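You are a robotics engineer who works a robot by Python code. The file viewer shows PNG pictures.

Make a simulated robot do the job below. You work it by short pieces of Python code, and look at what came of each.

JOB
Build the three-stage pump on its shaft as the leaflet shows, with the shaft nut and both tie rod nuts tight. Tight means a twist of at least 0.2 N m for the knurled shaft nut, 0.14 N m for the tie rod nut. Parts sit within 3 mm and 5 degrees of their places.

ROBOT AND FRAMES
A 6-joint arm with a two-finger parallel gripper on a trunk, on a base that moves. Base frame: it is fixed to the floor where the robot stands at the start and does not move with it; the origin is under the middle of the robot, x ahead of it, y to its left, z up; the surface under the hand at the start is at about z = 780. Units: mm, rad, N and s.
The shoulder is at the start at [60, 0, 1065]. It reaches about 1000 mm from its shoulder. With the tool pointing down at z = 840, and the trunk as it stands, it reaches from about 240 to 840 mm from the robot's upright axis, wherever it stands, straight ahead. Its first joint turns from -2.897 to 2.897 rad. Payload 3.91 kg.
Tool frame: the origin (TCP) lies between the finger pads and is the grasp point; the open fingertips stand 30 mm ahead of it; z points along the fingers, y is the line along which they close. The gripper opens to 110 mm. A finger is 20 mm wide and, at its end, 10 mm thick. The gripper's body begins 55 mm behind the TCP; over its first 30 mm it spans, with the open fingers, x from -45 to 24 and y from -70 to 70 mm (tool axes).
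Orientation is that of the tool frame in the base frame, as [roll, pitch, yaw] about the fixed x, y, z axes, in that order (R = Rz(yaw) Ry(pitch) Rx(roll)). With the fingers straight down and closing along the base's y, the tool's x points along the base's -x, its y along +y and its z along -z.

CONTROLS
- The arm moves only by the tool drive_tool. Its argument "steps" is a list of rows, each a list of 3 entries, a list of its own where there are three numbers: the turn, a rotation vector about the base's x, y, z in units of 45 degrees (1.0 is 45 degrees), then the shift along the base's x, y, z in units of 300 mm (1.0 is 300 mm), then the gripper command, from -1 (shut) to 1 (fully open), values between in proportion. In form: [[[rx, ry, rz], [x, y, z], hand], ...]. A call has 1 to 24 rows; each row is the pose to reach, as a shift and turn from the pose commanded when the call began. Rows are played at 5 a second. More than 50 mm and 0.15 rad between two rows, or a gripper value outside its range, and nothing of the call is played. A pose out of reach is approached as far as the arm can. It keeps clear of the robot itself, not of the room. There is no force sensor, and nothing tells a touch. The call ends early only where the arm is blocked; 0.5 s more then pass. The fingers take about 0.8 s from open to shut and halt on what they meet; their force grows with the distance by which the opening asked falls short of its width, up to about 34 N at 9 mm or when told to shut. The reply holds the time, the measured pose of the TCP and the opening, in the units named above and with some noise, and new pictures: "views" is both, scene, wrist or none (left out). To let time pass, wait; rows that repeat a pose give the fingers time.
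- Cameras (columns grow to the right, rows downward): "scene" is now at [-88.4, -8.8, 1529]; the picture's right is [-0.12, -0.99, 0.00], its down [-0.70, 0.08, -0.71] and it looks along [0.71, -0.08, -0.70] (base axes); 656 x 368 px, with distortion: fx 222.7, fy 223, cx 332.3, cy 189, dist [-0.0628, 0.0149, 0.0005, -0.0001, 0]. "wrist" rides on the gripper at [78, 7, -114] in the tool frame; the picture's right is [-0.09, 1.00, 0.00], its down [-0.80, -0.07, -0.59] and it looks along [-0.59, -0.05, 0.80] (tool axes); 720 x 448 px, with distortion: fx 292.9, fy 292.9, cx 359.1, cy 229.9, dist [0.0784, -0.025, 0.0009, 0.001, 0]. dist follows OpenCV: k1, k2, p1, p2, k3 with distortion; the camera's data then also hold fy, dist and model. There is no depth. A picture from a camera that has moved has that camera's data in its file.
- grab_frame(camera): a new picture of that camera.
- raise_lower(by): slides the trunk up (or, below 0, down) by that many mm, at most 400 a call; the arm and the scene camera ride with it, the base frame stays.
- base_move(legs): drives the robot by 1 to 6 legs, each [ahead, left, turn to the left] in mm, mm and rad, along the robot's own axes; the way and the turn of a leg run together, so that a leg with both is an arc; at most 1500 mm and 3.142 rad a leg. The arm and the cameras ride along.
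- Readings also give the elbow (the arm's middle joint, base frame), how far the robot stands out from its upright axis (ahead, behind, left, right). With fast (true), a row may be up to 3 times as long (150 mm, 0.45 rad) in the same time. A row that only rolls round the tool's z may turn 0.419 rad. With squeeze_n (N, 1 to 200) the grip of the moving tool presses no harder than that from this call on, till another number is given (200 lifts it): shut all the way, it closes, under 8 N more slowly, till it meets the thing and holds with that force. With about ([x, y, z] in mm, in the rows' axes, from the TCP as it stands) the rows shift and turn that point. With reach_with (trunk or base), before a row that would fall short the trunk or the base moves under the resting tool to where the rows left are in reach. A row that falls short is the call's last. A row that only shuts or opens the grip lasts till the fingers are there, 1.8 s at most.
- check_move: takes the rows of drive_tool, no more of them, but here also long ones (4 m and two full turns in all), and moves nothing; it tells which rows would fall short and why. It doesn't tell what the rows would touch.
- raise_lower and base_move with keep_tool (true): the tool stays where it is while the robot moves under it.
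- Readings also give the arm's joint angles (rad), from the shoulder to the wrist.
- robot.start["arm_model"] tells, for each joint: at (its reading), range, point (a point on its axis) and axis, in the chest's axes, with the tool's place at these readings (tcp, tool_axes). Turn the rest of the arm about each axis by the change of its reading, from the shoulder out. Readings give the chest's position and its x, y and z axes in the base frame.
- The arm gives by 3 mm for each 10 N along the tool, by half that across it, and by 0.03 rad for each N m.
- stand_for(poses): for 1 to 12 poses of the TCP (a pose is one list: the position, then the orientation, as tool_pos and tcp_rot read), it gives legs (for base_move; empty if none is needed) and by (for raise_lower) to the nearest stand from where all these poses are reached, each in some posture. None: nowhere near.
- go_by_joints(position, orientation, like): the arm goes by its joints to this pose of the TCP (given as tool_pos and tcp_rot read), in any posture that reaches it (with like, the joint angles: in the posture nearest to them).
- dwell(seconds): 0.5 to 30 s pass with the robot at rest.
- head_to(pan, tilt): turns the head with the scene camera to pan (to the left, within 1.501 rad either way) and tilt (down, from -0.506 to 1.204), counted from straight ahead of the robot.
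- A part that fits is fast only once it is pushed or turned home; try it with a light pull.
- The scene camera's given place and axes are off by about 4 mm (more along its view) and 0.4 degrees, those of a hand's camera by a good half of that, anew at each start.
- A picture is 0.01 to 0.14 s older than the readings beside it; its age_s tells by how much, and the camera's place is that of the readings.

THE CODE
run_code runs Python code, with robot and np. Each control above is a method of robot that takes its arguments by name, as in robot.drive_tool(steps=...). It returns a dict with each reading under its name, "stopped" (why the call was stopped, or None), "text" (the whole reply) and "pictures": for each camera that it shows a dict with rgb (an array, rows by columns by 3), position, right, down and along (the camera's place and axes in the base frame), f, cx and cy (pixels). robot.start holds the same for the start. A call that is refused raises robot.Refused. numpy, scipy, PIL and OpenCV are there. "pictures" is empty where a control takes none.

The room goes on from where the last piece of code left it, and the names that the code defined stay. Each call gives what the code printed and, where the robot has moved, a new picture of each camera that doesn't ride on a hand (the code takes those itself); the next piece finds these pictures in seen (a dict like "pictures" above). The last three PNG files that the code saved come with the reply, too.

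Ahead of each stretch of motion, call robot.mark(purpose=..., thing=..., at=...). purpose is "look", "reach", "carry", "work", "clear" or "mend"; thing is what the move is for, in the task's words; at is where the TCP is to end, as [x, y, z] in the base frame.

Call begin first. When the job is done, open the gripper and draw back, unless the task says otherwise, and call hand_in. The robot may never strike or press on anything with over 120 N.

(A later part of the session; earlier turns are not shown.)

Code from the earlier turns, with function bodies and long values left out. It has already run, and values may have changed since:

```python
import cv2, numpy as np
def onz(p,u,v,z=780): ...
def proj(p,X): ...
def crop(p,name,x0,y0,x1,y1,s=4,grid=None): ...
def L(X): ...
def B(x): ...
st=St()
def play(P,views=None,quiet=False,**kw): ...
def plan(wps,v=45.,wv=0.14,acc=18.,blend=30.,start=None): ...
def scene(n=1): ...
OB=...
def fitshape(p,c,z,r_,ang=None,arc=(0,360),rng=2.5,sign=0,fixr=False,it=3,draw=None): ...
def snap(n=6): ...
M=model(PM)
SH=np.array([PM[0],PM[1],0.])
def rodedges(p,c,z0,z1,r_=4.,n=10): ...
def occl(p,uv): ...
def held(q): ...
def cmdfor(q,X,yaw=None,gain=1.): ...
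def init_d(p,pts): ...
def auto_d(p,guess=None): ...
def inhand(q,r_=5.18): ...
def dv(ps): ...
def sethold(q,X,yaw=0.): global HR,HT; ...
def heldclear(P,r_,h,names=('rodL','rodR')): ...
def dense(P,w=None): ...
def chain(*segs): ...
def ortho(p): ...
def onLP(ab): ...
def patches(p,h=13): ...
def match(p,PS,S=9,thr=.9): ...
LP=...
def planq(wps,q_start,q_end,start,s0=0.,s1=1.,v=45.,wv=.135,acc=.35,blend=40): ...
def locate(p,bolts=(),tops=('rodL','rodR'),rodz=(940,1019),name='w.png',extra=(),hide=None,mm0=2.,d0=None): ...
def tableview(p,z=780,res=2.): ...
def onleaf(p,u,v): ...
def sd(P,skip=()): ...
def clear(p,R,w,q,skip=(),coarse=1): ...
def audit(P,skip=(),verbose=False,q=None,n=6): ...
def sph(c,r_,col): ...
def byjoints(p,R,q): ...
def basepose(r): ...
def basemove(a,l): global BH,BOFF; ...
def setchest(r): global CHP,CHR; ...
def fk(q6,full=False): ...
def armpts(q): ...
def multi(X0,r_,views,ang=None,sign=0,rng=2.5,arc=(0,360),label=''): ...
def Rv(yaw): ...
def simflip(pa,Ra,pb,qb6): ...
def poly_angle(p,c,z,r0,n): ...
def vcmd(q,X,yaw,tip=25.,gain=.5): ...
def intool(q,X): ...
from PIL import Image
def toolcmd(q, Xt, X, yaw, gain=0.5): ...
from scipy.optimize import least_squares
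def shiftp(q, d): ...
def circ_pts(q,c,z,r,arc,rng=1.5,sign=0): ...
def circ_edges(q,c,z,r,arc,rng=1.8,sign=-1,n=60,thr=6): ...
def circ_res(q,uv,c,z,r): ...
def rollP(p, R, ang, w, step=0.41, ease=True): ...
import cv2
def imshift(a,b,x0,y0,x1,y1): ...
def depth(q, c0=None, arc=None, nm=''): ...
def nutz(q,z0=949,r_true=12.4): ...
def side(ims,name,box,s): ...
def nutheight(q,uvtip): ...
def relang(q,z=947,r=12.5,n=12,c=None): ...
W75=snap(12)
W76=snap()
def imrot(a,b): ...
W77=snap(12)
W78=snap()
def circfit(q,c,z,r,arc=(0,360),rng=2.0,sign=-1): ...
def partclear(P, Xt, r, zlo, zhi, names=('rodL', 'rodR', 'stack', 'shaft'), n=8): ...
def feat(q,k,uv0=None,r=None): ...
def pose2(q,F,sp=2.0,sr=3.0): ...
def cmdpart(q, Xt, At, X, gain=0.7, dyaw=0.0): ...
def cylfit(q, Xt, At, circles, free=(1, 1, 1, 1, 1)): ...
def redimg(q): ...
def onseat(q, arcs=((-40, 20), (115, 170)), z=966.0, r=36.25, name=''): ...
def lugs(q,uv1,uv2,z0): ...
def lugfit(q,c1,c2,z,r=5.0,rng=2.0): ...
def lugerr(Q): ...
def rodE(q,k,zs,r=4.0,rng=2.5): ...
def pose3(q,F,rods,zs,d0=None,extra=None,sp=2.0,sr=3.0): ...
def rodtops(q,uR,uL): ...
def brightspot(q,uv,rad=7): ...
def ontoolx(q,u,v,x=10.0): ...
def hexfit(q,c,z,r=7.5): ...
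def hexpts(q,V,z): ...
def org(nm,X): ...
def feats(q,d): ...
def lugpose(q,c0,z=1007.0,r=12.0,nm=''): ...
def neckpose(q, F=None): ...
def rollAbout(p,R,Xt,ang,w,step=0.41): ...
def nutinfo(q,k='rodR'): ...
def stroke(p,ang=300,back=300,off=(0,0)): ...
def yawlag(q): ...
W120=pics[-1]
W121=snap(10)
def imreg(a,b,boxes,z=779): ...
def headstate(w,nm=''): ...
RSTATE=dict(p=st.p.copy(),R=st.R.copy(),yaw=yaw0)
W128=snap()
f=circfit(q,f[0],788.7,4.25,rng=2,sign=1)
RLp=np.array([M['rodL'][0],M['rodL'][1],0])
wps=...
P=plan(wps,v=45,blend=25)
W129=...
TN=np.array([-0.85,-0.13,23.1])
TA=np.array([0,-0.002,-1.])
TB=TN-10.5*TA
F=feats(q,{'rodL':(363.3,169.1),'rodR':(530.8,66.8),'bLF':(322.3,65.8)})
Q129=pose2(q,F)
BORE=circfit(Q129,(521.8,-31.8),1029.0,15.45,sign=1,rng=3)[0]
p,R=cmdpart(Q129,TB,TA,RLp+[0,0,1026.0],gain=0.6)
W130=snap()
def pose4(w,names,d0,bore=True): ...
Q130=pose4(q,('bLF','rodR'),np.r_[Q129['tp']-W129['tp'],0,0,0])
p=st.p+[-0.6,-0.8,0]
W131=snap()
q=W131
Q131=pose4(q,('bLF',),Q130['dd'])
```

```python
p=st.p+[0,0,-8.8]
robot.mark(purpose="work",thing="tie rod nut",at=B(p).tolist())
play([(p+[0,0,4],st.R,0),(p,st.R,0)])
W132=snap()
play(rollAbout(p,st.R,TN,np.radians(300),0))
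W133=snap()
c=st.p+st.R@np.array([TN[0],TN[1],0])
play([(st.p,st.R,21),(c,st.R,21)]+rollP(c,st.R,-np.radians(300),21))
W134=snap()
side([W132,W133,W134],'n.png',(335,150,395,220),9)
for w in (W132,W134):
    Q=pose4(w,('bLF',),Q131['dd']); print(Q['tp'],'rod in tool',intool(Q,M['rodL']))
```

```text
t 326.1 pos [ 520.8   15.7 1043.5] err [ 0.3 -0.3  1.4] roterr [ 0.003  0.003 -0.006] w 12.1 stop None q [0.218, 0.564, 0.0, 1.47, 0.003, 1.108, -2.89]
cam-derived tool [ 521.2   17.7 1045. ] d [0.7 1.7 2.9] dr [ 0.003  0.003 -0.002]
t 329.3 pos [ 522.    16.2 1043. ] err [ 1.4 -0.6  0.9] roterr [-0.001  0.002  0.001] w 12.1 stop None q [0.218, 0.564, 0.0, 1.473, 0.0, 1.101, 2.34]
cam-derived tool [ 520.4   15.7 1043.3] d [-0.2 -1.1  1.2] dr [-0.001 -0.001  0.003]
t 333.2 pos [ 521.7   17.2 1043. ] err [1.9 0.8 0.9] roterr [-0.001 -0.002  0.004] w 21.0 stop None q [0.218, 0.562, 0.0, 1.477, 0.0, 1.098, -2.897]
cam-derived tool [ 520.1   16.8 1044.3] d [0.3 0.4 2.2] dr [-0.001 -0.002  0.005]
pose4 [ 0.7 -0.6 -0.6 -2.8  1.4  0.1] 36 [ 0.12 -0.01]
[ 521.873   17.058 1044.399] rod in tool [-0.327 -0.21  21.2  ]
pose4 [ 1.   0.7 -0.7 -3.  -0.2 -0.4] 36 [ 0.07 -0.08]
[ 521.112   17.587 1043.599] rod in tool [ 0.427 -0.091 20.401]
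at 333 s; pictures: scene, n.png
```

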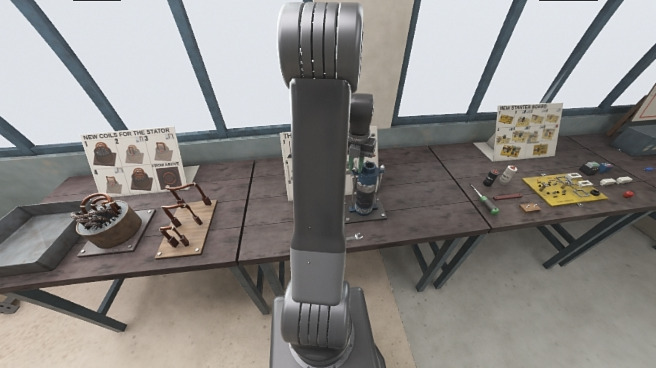

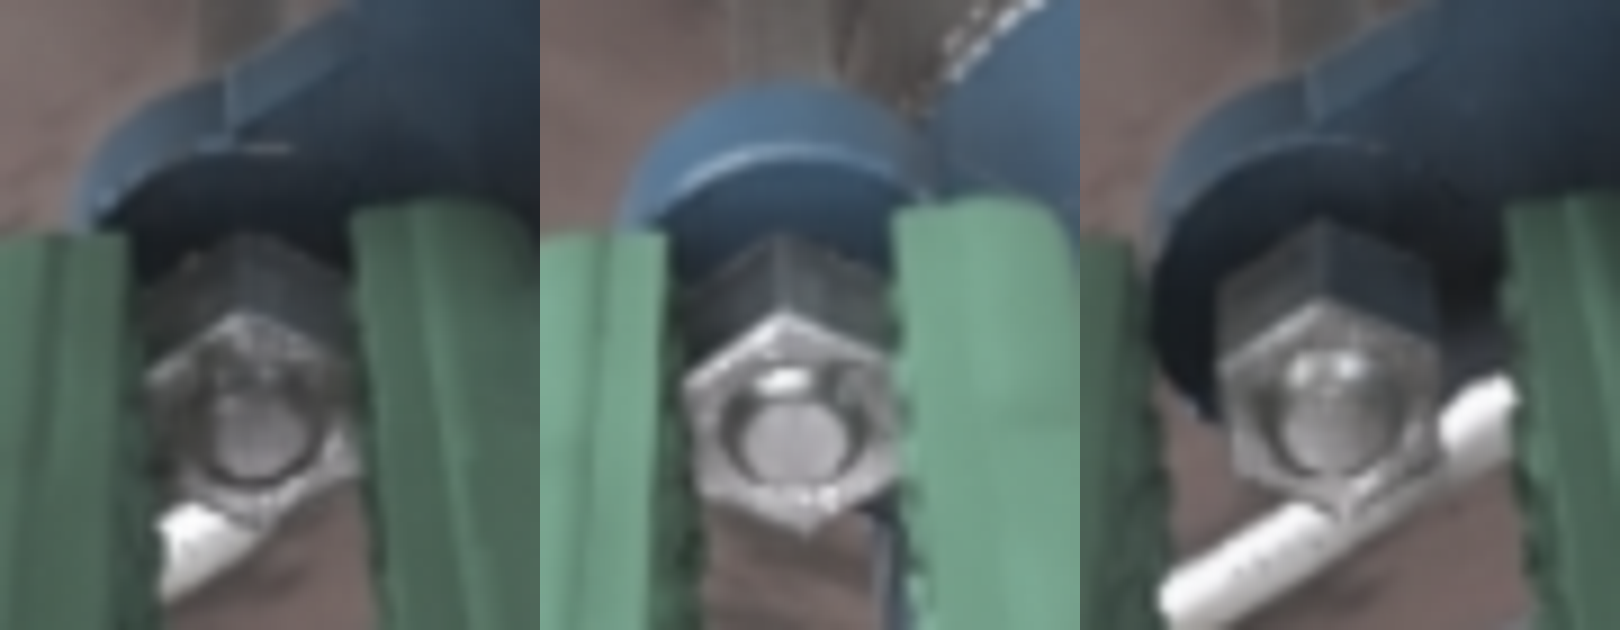

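```python
p=st.p+[0,0,-1.5]
res_=[]
for k in range(3):
    a,b=stroke(p,off=(0.2,0)); res_.append((a,b)); print('lag',round(yawlag(a),4))
    p=st.p+[0,0,-0.4]
    if yawlag(a)>0.009: break
side([W134]+[b for a,b in res_],'n.png',(338,150,392,220),7)
W135=res_[-1][1]
Q=pose4(W135,('bLF',),Q131['dd']); print(Q['tp'],'rod in tool',intool(Q,M['rodL']))
```

```text
t 336.5 pos [ 521.5   15.8 1040.8] err [ 1.7 -0.4  0.2] roterr [-0.003 -0.002 -0.004] w 12.4 stop None q [0.218, 0.564, 0.0, 1.48, -0.002, 1.093, 2.346]
cam-derived tool [ 520.2   16.3 1041.3] d [0.4 0.  0.7] dr [-0.002 -0.    -0.001]
t 340.1 pos [ 520.3   16.3 1041.1] err [ 0.5 -0.1  0.5] roterr [ 0.002 -0.002  0.003] w 21.2 stop None q [0.218, 0.564, 0.0, 1.482, 0.002, 1.091, -2.899]
cam-derived tool [ 518.5   17.5 1041.9] d [-1.3  1.   1.3] dr [ 0.001 -0.001  0.005]
lag -0.0006
t 344.0 pos [ 521.1   15.1 1039.3] err [ 1.2 -1.1 -0.9] roterr [-0.002  0.001 -0.002] w 12.1 stop None q [0.22, 0.565, 0.0, 1.48, -0.002, 1.093, 2.344]
cam-derived tool [ 519.5   15.9 1039.5] d [-0.4 -0.4 -0.7] dr [-0.001  0.001 -0.001]
t 347.9 pos [ 520.7   17.  1040.6] err [0.9 0.6 0.4] roterr [ 0.002 -0.001  0.001] w 21.1 stop None q [0.218, 0.565, 0.0, 1.478, 0.002, 1.096, -2.899]
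cam-derived tool [ 521.1   18.4 1040.3] d [1.3 2.  0.1] dr [0.001 0.001 0.007]
lag -0.0008
t 351.7 pos [ 521.4   16.2 1038.6] err [ 1.6 -0.  -1.2] roterr [ 0.003 -0.002 -0.001] w 12.1 stop None q [0.22, 0.565, 0.0, 1.48, 0.002, 1.091, 2.34]
cam-derived tool [ 519.4   16.  1040.8] d [-0.5 -0.2  1. ] dr [ 0.001 -0.    -0.003]
t 355.6 pos [ 521.1   16.7 1039.4] err [ 1.3  0.2 -0.4] roterr [ 0.003 -0.001  0.006] w 21.0 stop None q [0.218, 0.565, 0.0, 1.48, 0.002, 1.094, -2.901]
cam-derived tool [ 519.7   18.4 1040.3] d [-0.1  2.   0.5] dr [0.003 0.002 0.007]
lag -0.0025
pose4 [ 1.3 -1.3  0.8 -2.4 -3.  -1. ] 36 [ 0.   -0.18]
[ 521.003   17.043 1041.059] rod in tool [ 0.344 -0.566 17.861]
at 356 s; pictures: scene, n.png
```

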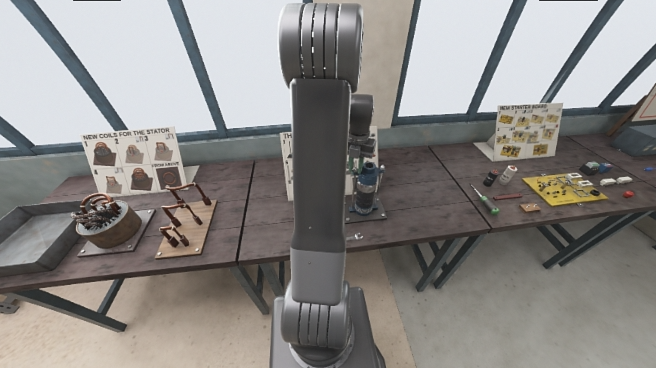

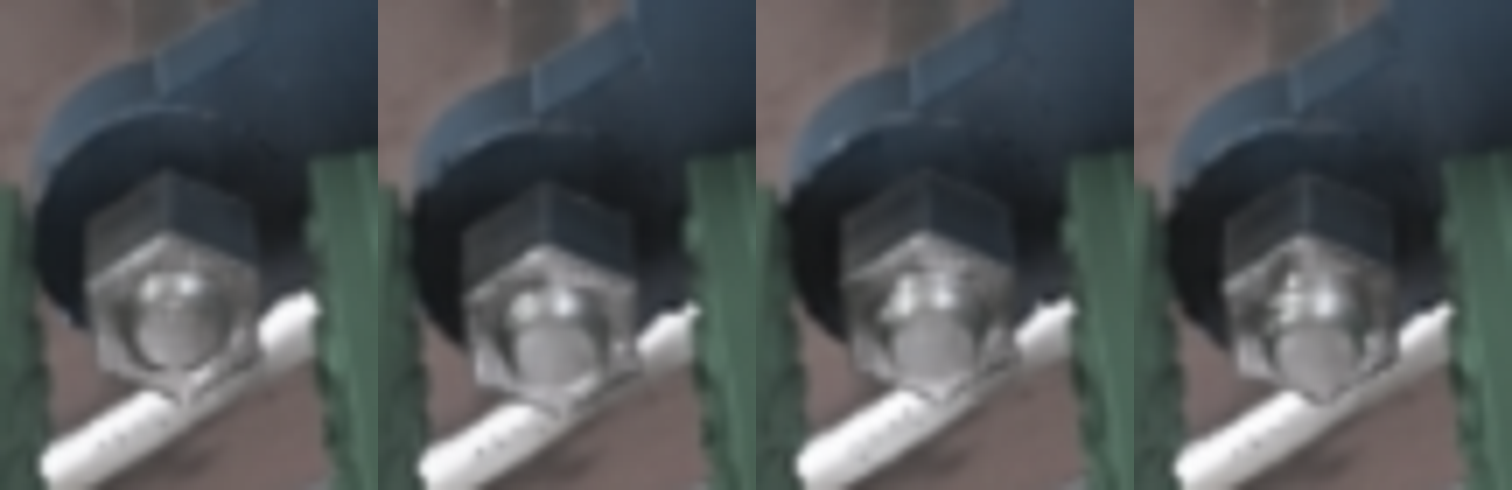

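```python
p=st.p.copy()
W136,_=stroke(p,ang=260,back=0,off=(0.2,0))
log=[(260,round(yawlag(W136),4),st.last['grip_width'])]; pics=[W136]; tot=260
while tot<330 and log[-1][1]<0.012 and log[-1][2]<12.8:
    play(rollAbout(st.p,st.R,(0.2,0),np.radians(18),0,step=0.32)); tot+=18
    w=snap(10); pics.append(w); log.append((tot,round(yawlag(w),4),st.last['grip_width']))
print(log)
side(pics[-3:],'n.png',(335,150,395,220),9)
```

```text
t 359.2 pos [ 521.8   15.3 1040.3] err [ 1.8 -0.9  0.5] roterr [ 0.001 -0.003  0.005] w 12.4 stop None q [0.222, 0.567, 0.0, 1.478, 0.0, 1.091, 1.635]
cam-derived tool [ 519.6   15.4 1040.7] d [-0.4 -0.7  0.9] dr [-0.002 -0.004  0.008]
t 360.0 pos [ 521.5   16.3 1041.4] err [1.6 0.1 1.6] roterr [ 0.    -0.005  0.007] w 13.6 stop None q [0.22, 0.565, 0.0, 1.478, 0.003, 1.091, 1.948]
cam-derived tool [ 520.9   16.5 1040. ] d [1.  0.3 0.2] dr [ 0.002 -0.004  0.007]
[(260, 0.0079, 12.4), (278, 0.0067, 13.6)]
at 360 s; pictures: scene, n.png
```

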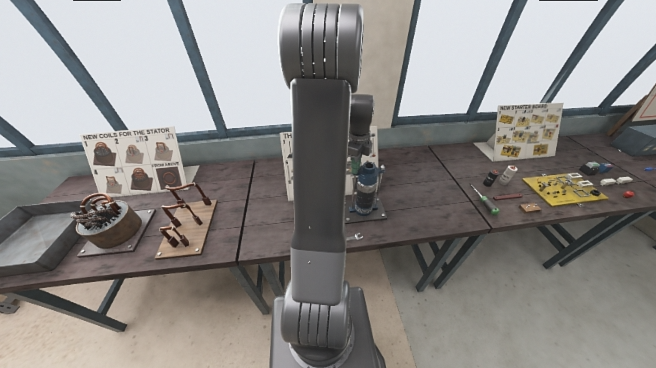

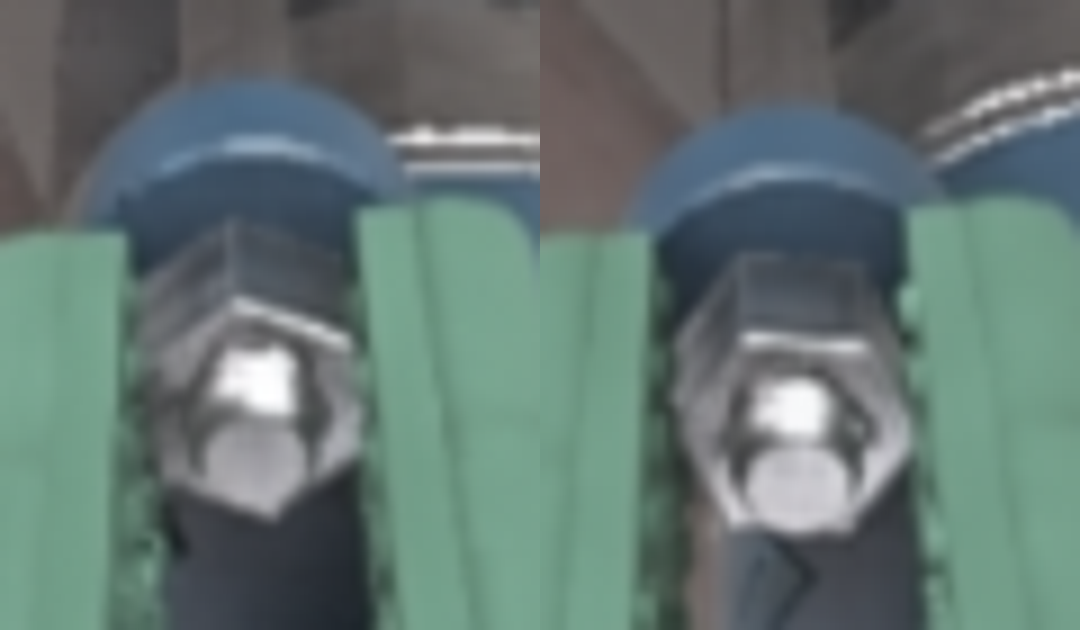

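```python
def springback(a,b):
    A=np.float32(a['rgb']).mean(2); Bm=np.float32(b['rgb']).mean(2)
    mask=np.zeros(A.shape,np.uint8); mask[8:245,8:-8]=255; mask[160:,280:450]=0
    ang=np.linspace(0,2*np.pi,40)
    Pp=np.array([B(np.array([SH[0]+42*np.cos(t),SH[1]+66*np.sin(t),z])) for t in ang for z in (800,1030)])
    uv=np.clip(proj(a,Pp),-2000,2000); cv2.fillConvexPoly(mask,cv2.convexHull(np.int32(uv)),0)
    A8=np.clip(A,0,255).astype(np.uint8); B8=np.clip(Bm*A[mask>0].mean()/Bm[mask>0].mean(),0,255).astype(np.uint8)
    p0=cv2.goodFeaturesToTrack(A8,500,0.002,6,mask=mask)
    p1,ok,_=cv2.calcOpticalFlowPyrLK(A8,B8,p0,None,winSize=(15,15),maxLevel=2,criteria=(3,50,0.001))
    p0=p0[ok[:,0]>0,0];p1=p1[ok[:,0]>0,0]
    cam=L(a['position']); n=np.cross(LP['ea'],LP['eb']); X=[];keep=[]
    for u,v in p0:
        t=L(onz(a,u,v,779)); d=t-cam; s=((LP['o']-cam)@n)/(d@n); l=cam+s*d
        if 0<s<1 and -128<l[1]<294 and l[2]<1040: X.append(l); keep.append(True)
        elif 352<t[0]<950 and abs(t[1])<450: X.append(t); keep.append(True)
        else: X.append(t); keep.append(False)
    keep=np.array(keep); X=np.array([B(x) for x in X])[keep]; p0=p0[keep]; p1=p1[keep]
    b0=proj(a,X)-p0
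    def res(d): return np.r_[(proj(shiftp(a,d),X)-b0-p1).ravel()/0.1,np.array(d[:3])/1.0]
    so=least_squares(res,np.zeros(6),loss='cauchy',jac='3-point')
    return np.round(so.x,2),len(X),round(float(np.median(abs(so.fun)))*0.1,3)
W137=pics[-1]
play([(st.p,st.R,21)])
W138=snap(10); print('left',springback(W137,W138))
print('right, earlier',springback(W120,W121)); print('shaft nut',springback(W77,W78)); print('shaft nut (past corner)',springback(W75,W76))
side([W137,W138],'n.png',(335,150,395,220),9)
yawL=(np.degrees(np.arctan2(st.R[1,0],st.R[0,0]))-180); print(yawL,st.p,RSTATE['p'])
LSTATE=dict(p=st.p.copy(),R=st.R.copy())
```

```text
t 360.7 pos [ 520.2   16.7 1040.9] err [0.3 0.5 1.1] roterr [0.003 0.003 0.001] w 20.7 stop None q [0.218, 0.567, 0.0, 1.478, 0.003, 1.1, 1.955]
cam-derived tool [ 520.    17.1 1040.7] d [0.1 1.  1. ] dr [0.003 0.006 0.003]
left (array([-1.76,  0.69,  0.12,  1.54,  7.14, -7.34]), 354, 0.084)
right, earlier (array([  1.33,   0.19,  -0.01,   0.81,  -4.26, -11.32]), 346, 0.112)
shaft nut (array([ -0.92,  -0.  ,   0.73,   0.65,   0.8 , -20.76]), 281, 0.162)
shaft nut (past corner) (array([-0.96,  0.42, -0.27,  1.31,  0.4 , -1.22]), 233, 0.136)
-124.99994716481055 [ 519.894   16.165 1039.782] [ 521.856  -84.002 1039.925]
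at 361 s; pictures: scene, n.png
```

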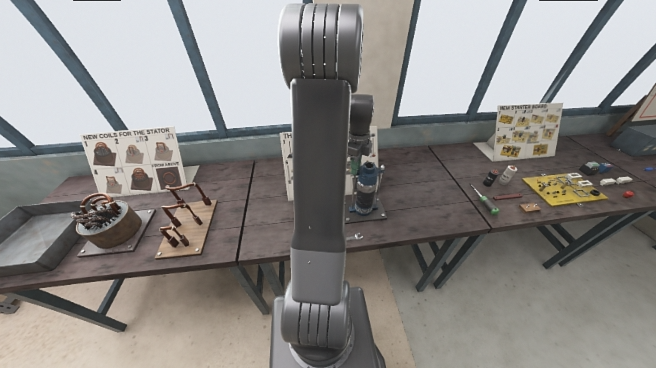

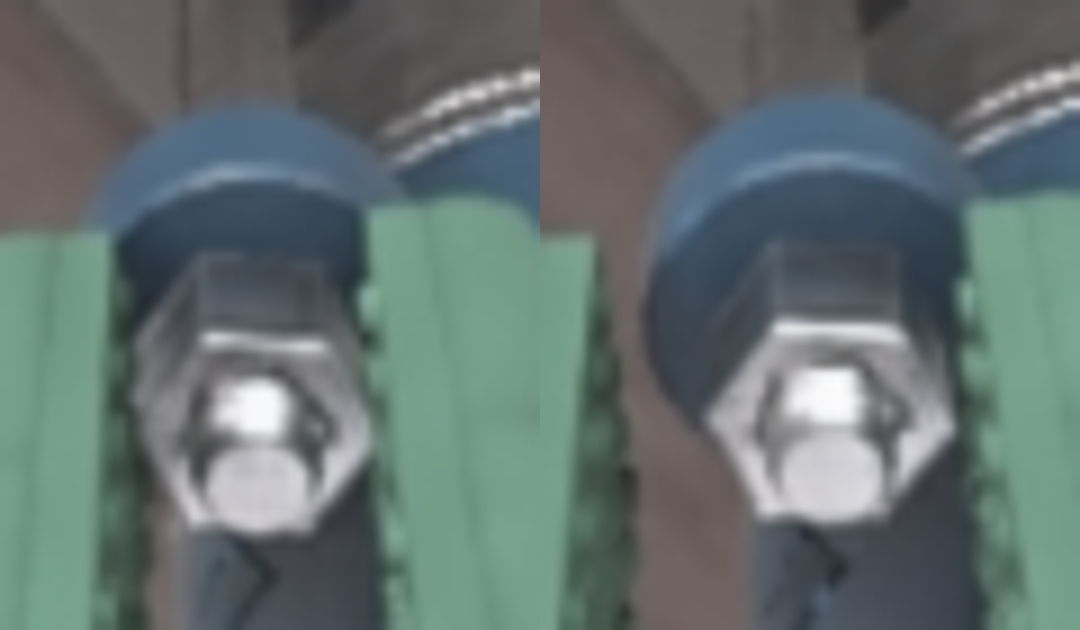

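```python
p0=st.p.copy(); pr=np.array([521.5,-83.6,1040.0])
wps=[(p0+[0,0,36],Rv(-125),21),(pr+[0,0,36],Rv(-102.5),21),(pr,Rv(-102.5),21)]
P=plan(wps,v=28,acc=14,blend=8)
audit(P,skip=('rodL','rodR','lugL','lugR','stack'))
for a in P: print(np.round(a[0],1))
robot.mark(purpose="reach",thing="tie rod nut",at=B(pr).tolist())
play(P)
W139=snap(10); print(yawlag(W139))
side([W139],'n.png',(325,140,405,230),9)
```

```text
rows 8 q end [23. 37. 76. -0. 66. 79.] maxstep [3. 2. 3. 0. 3. 9.] lim margin [141.  81.  68. 164.  45.  60.] min|q5| 64.0
{'fing-neck': 6.8, 'body-neck': 65.6, 'wrist-neck': 95.5, 'cam-neck': 114.6, 'w5-neck': 163.5, 'fore-neck': 168.5}
[ 519.9   16.2 1047.8]
[ 519.9   16.  1069.6]
[ 520.3   -6.  1075.8]
[ 520.7  -33.2 1075.9]
[ 521.1  -61.4 1076. ]
[ 521.5  -83.4 1069.8]
[ 521.5  -83.6 1048. ]
[ 521.5  -83.6 1040. ]
t 362.8 pos [ 521.7  -82.9 1040.3] err [0.2 0.7 0.3] roterr [0.006 0.002 0.   ] w 20.7 stop None q [0.405, 0.654, 0.0, 1.332, 0.005, 1.159, 1.375]
cam-derived tool [ 521.1  -82.9 1041. ] d [-0.4  0.7  1. ] dr [0.004 0.002 0.004]
0.004312324948559837
at 363 s; pictures: scene, n.png
```

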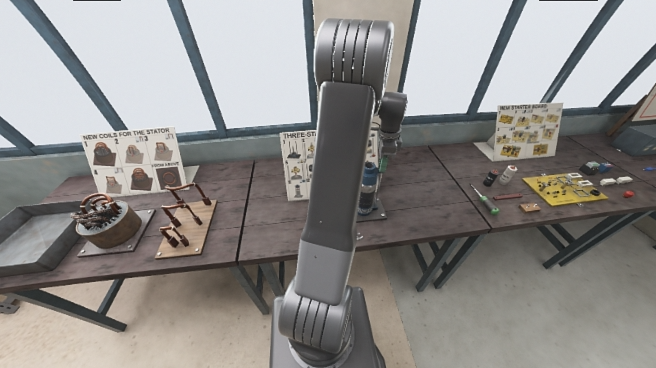

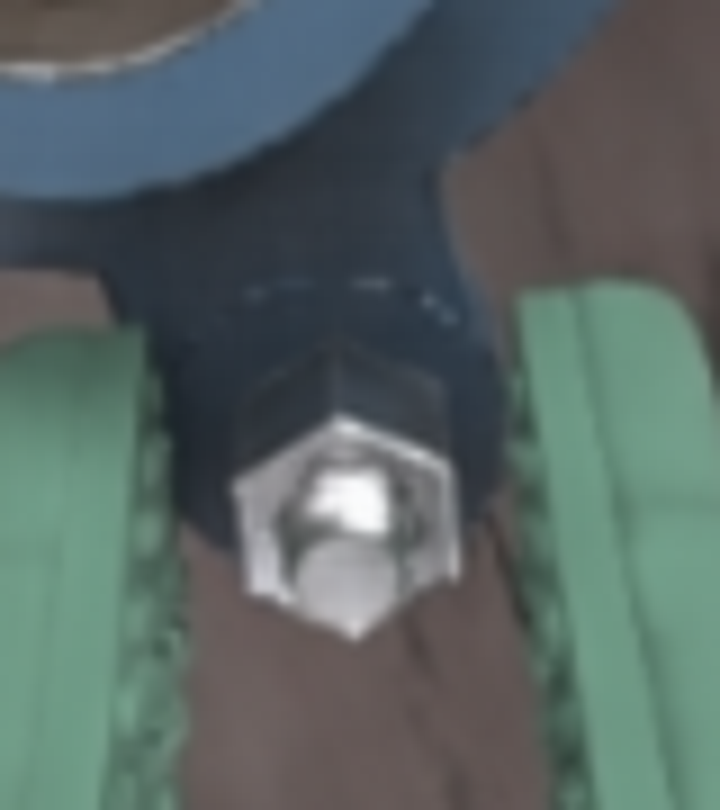

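```python
p=st.p-0.4*st.R[:,0]
robot.mark(purpose="work",thing="tie rod nut",at=B(p).tolist())
play([(p,st.R,0)]+rollP(p,st.R,np.radians(14),0,step=0.13,ease=False))
w=snap(10); pics=[w]; tot=14; log=[(tot,round(yawlag(w),4),st.last['grip_width'])]
while tot<80 and log[-1][2]<12.75:
    play(rollP(st.p,st.R,np.radians(11),0,step=0.2,ease=False)); tot+=11
    w=snap(10); pics.append(w); log.append((tot,round(yawlag(w),4),st.last['grip_width']))
print(log)
side(pics[-3:],'n.png',(335,150,395,220),9)
```

```text
t 364.2 pos [ 523.3  -83.4 1040.5] err [1.9 0.6 0.5] roterr [ 0.005 -0.002  0.01 ] w 12.1 stop None q [0.407, 0.653, 0.0, 1.332, 0.005, 1.154, 1.609]
cam-derived tool [ 523.3  -83.3 1040.5] d [1.9 0.6 0.5] dr [ 0.004 -0.003  0.013]
t 364.8 pos [ 523.2  -83.5 1040.4] err [1.8 0.5 0.4] roterr [ 0.004 -0.006  0.01 ] w 12.2 stop None q [0.407, 0.653, 0.0, 1.333, 0.007, 1.152, 1.799]
cam-derived tool [ 521.8  -83.8 1040.5] d [0.4 0.2 0.5] dr [ 0.004 -0.005  0.013]
t 365.3 pos [ 523.4  -83.6 1040.4] err [2.  0.4 0.4] roterr [ 0.008 -0.005  0.013] w 12.2 stop None q [0.407, 0.653, 0.0, 1.332, 0.009, 1.152, 1.99]
cam-derived tool [ 522.5  -83.5 1039.9] d [ 1.1  0.5 -0.1] dr [ 0.006 -0.005  0.013]
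t 365.9 pos [ 523.4  -83.6 1040.4] err [2.  0.4 0.4] roterr [ 0.003 -0.004  0.007] w 12.4 stop None q [0.405, 0.653, 0.0, 1.332, 0.005, 1.152, 2.189]
cam-derived tool [ 522.6  -83.7 1039.3] d [ 1.2  0.2 -0.7] dr [ 0.002 -0.003  0.011]
t 366.6 pos [ 523.5  -83.8 1040.3] err [2.1 0.2 0.3] roterr [ 0.005 -0.003  0.011] w 12.4 stop None q [0.407, 0.654, 0.0, 1.33, 0.005, 1.155, 2.375]
cam-derived tool [ 522.9  -83.5 1041.4] d [1.5 0.5 1.4] dr [0.005 0.    0.012]
t 367.1 pos [ 523.4  -83.9 1040.3] err [2.  0.1 0.3] roterr [ 0.005 -0.006  0.012] w 12.4 stop None q [0.407, 0.654, 0.0, 1.332, 0.007, 1.154, 2.567]
cam-derived tool [ 522.5  -83.7 1040.7] d [1.1 0.3 0.7] dr [ 0.004 -0.004  0.014]
t 367.7 pos [ 523.4  -84.  1040.3] err [2.  0.  0.3] roterr [ 0.005 -0.007  0.012] w 12.4 stop None q [0.407, 0.653, 0.0, 1.333, 0.007, 1.15, 2.754]
cam-derived tool [ 522.6  -83.9 1040.6] d [1.2 0.1 0.6] dr [ 0.005 -0.005  0.016]
[(14, 0.0129, 12.1), (25, 0.0135, 12.2), (36, 0.0133, 12.2), (47, 0.0107, 12.4), (58, 0.0124, 12.4), (69, 0.014, 12.4), (80, 0.016, 12.4)]
at 368 s; pictures: scene, n.png
```

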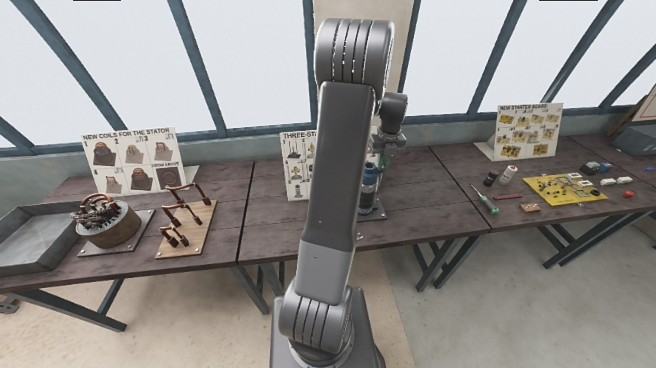

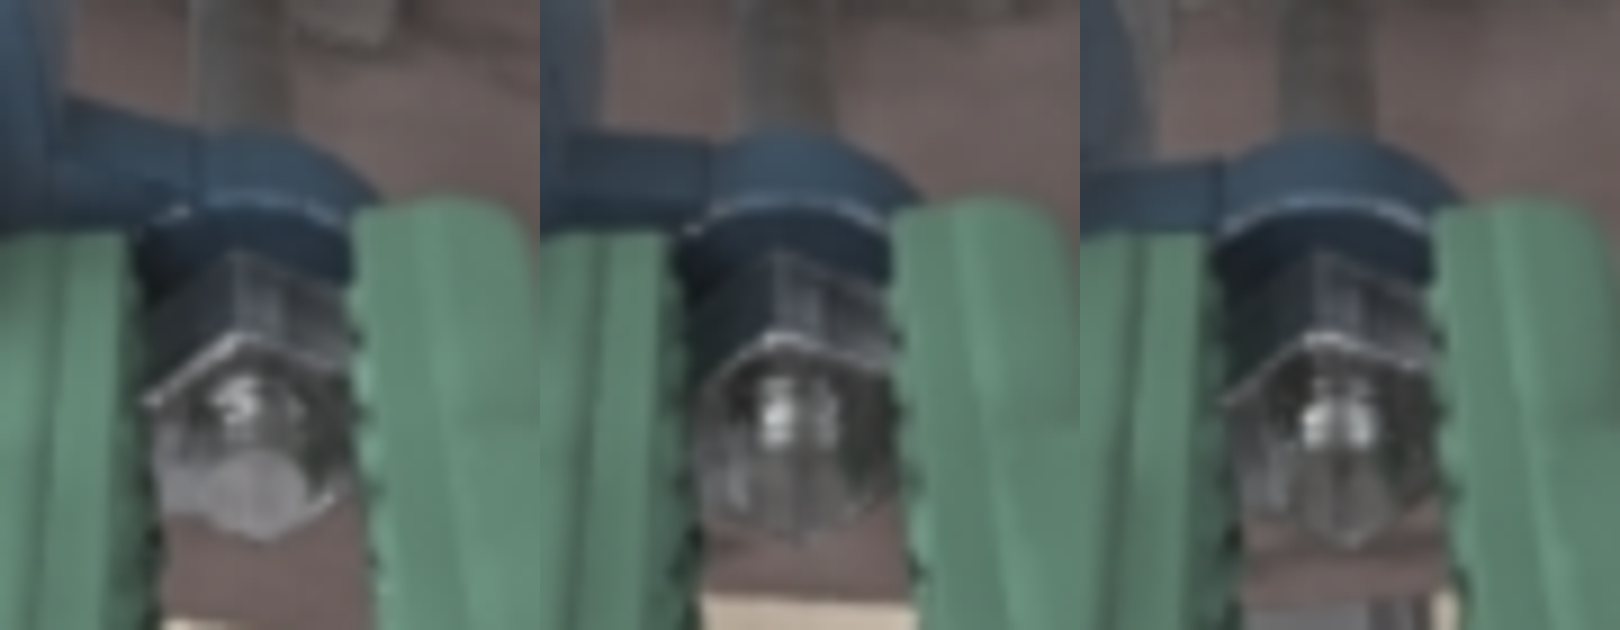

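```python
W140=pics[-1]
robot.mark(purpose="clear",thing="tie rod nut",at=B(np.array([470,-33,1130.])).tolist())
play([(st.p,st.R,21)])
W141=snap(10); print('right',springback(W140,W141),yawlag(W140),yawlag(W141))
Image.fromarray(np.clip(W141['rgb'],0,255).astype(np.uint8)).resize((1440,896),Image.LANCZOS).save('w.png')
print((np.degrees(np.arctan2(st.R[1,0],st.R[0,0]))-180))
```

```text
t 368.4 pos [ 522.2  -84.9 1039.4] err [ 0.8 -0.9 -0.6] roterr [ 0.005 -0.005  0.002] w 21.2 stop None q [0.408, 0.653, 0.0, 1.333, 0.007, 1.15, 2.765]
cam-derived tool [ 521.7  -83.3 1039.5] d [ 0.3  0.7 -0.5] dr [ 0.004 -0.006  0.005]
right (array([ -1.16,  -1.09,   0.03,   0.45,   1.59, -26.92]), 421, 0.222) 0.01604423480462837 0.004594466618786571
-182.49999999999997
at 368 s; pictures: scene, w.png
```

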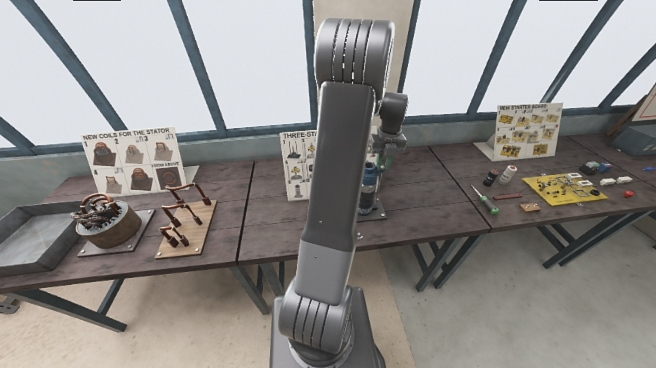

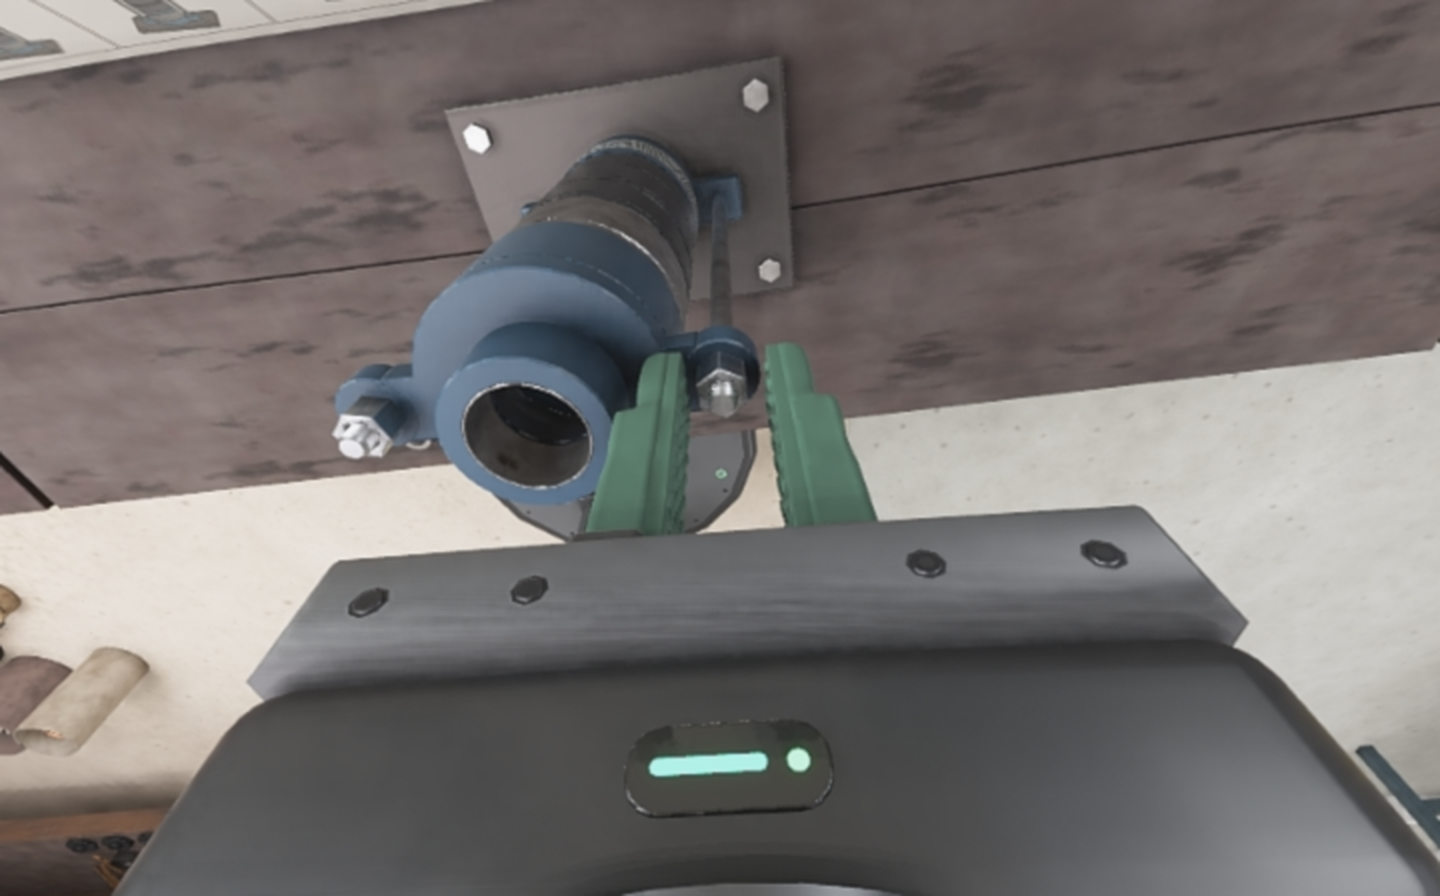

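```python
p0=st.p.copy()
wps=[(p0+[0,0,40],st.R,21),(np.array([515,-33,1105.]),Rv(-180),60)]
P=plan(wps,v=30,acc=15,blend=10)
audit(P,skip=('rodL','rodR','lugL','lugR','stack'))
play(P)
W142=snap(); q=W142
crop(q,'n.png',255,85,470,220,7,False)
Image.fromarray(np.clip(q['rgb'],0,255).astype(np.uint8)).resize((1440,896),Image.LANCZOS).save('w.png')
```

```text
rows 5 q end [ 18.  30.  77.  -0.  73. 161.] maxstep [2. 3. 2. 0. 3. 1.] lim margin [141.  81.  72. 164.  42.  11.] min|q5| 67.0
{'fing-neck': 8.8, 'body-neck': 74.5, 'wrist-neck': 104.5, 'cam-neck': 145.6, 'w5-neck': 172.5, 'fore-neck': 177.5}
t 369.9 pos [ 515.6  -32.2 1105.2] err [0.6 0.8 0.2] roterr [ 0.004 -0.005 -0.001] w 59.7 stop None q [0.318, 0.518, 0.0, 1.346, 0.005, 1.271, 2.819]
cam-derived tool [ 513.7  -31.5 1106.2] d [-1.3  1.5  1.2] dr [ 0.002 -0.002 -0.001]
at 370 s; pictures: scene, n.png, w.png
```

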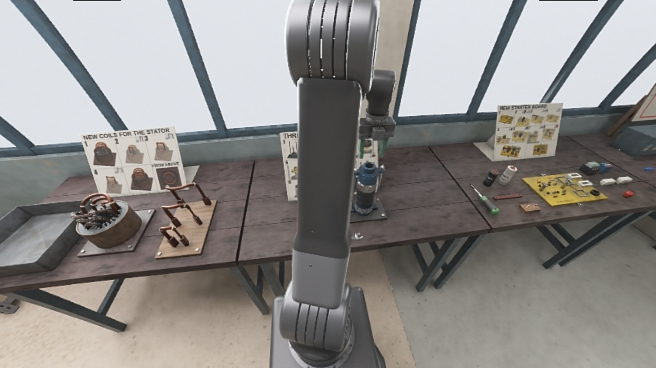

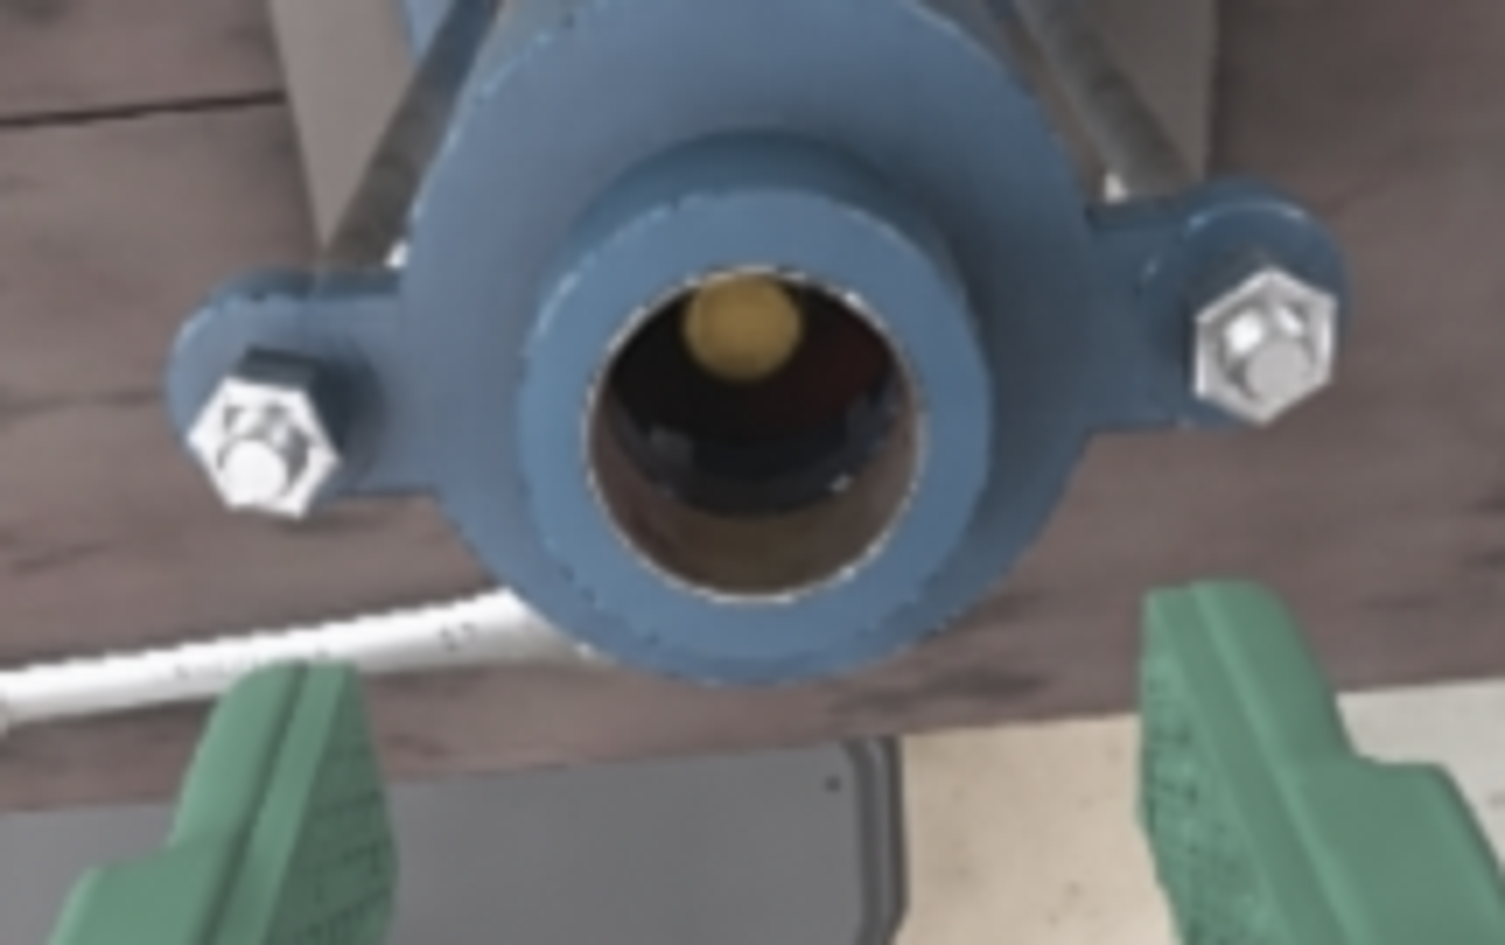

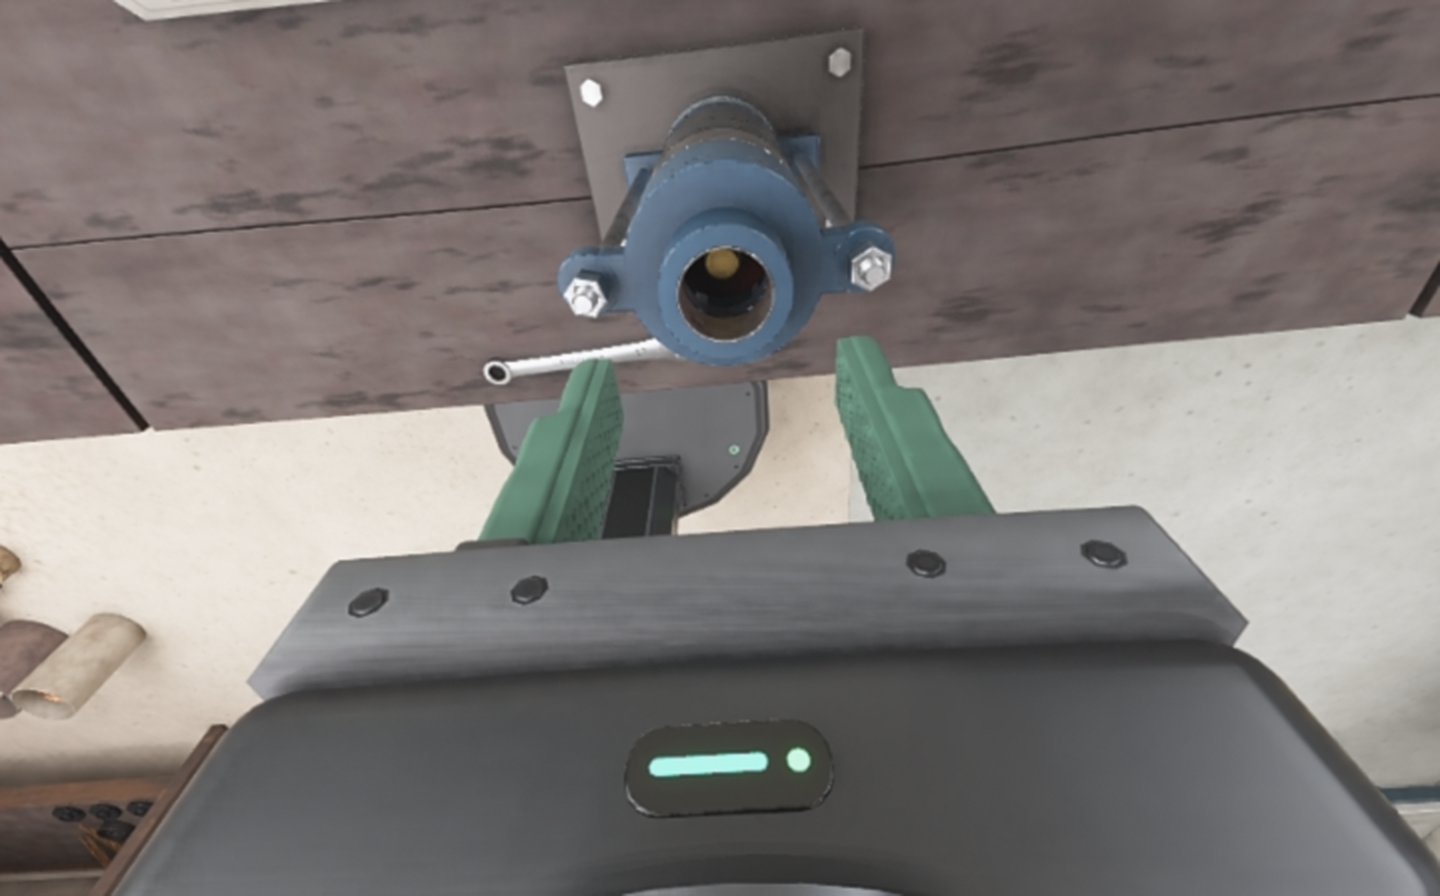

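```python
q=W142
o7=np.array([255-.5,85-.5])
F=feats(q,{'rodL':o7+np.array([254,470])/7,'rodR':o7+np.array([1275,367])/7,'bLF':(295.3,45.8),'bRF':(419.3,30.3)})
Q=pose2(q,F)
for nm,V,k in (('left',[(228,372),(305,390),(341,457),(298,521),(222,503),(186,438)],'rodL'),('right',[(1272,263),(1338,293),(1331,378),(1262,425),(1195,393),(1199,315)],'rodR')):
    V=o7+np.array(V)/7
    zz=np.arange(1012,1023,0.25); e=[np.linalg.norm(hexpts(Q,V,z)[0]-M[k][:2]) for z in zz]
    print(nm,'nut top',zz[np.argmin(e)],round(min(e),2),hexpts(Q,V,zz[np.argmin(e)]))
for z in (1028,1029.3): print('bore',z,circfit(Q,(521.9,-32.5),z,15.45,sign=1,rng=3))
print('stem',circfit(Q,(521.4,-32),992.5,6,arc=(100,260),rng=2.5))
print('lugL',fitshape(Q,M['rodL'][:2],1006.7,11.8,arc=(0,110),rng=2,fixr=True)['c'],'lugR',fitshape(Q,M['rodR'][:2],1006.7,11.8,arc=(-100,10),rng=2,fixr=True)['c'])
print('body',circfit(Q,(521.9,-32.5),1006.7,36.3,arc=(115,245),rng=2.5))
print('spanner',L(onz(Q,497/2,372/2,781)))
```

```text
pose2 [ 3.01  0.44 -0.67 -4.16 -0.38  0.66] res px [-0.01  0.23 -0.14 -0.29  0.   -0.08  0.29  0.09]
left nut top 1015.75 0.34 (array([521.782,  17.712]), np.float64(7.836979800661875), np.float64(14.896842707345018))
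right nut top 1015.5 0.42 (array([522.605, -82.926]), np.float64(7.800387579264747), np.float64(1.1715031178132425))
bore 1028 (array([522.4 , -32.1 ,  15.45]), 72, 0.07)
bore 1029.3 (array([522.89, -32.12,  15.34]), 72, 0.07)
stem (array([522.98, -31.37,   6.42]), 72, 0.01)
lugL [522.87  17.02] lugR [522.59 -80.76]
body (array([520.74, -32.01,  35.24]), 32, 0.57)
spanner [381.773 164.619 781.   ]
at 370 s; pictures: none, as the robot has not moved
```

```python
pe=np.array([410,90,1150.])
P=plan([(pe,Rv(-163),110)],v=42,acc=16)
audit(P)
robot.mark(purpose="clear",thing="assembled pump",at=B(pe).tolist())
play(P)
S=scene(6); crop(S,'s.png',230,120,530,270,5,False)
W143=snap(); Image.fromarray(np.clip(W143['rgb'],0,255).astype(np.uint8)).resize((1440,896),Image.LANCZOS).save('w.png')
```

```text
rows 7 q end [  5.  10.  95.  -0.  75. 158.] maxstep [3. 5. 4. 0. 1. 1.] lim margin [146.  89.  57. 164.  40.  11.] min|q5| 73.0
{'fing-neck': 47.8, 'fing-rodL': 53.7, 'fing-rodR': 54.7, 'fing-stack': 70.2, 'fing-lugL': 70.2, 'fing-lugR': 70.2}
t 372.5 pos [ 409.7   91.1 1150.4] err [-0.3  1.1  0.4] roterr [ 0.005 -0.001  0.002] w 107.5 stop None q [0.089, 0.168, 0.0, 1.665, 0.005, 1.307, 2.745]
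cam-derived tool [ 409.6   91.8 1150.9] d [-0.4  1.8  0.9] dr [ 0.003 -0.002  0.004]
at 372 s; pictures: scene, s.png, w.png
```

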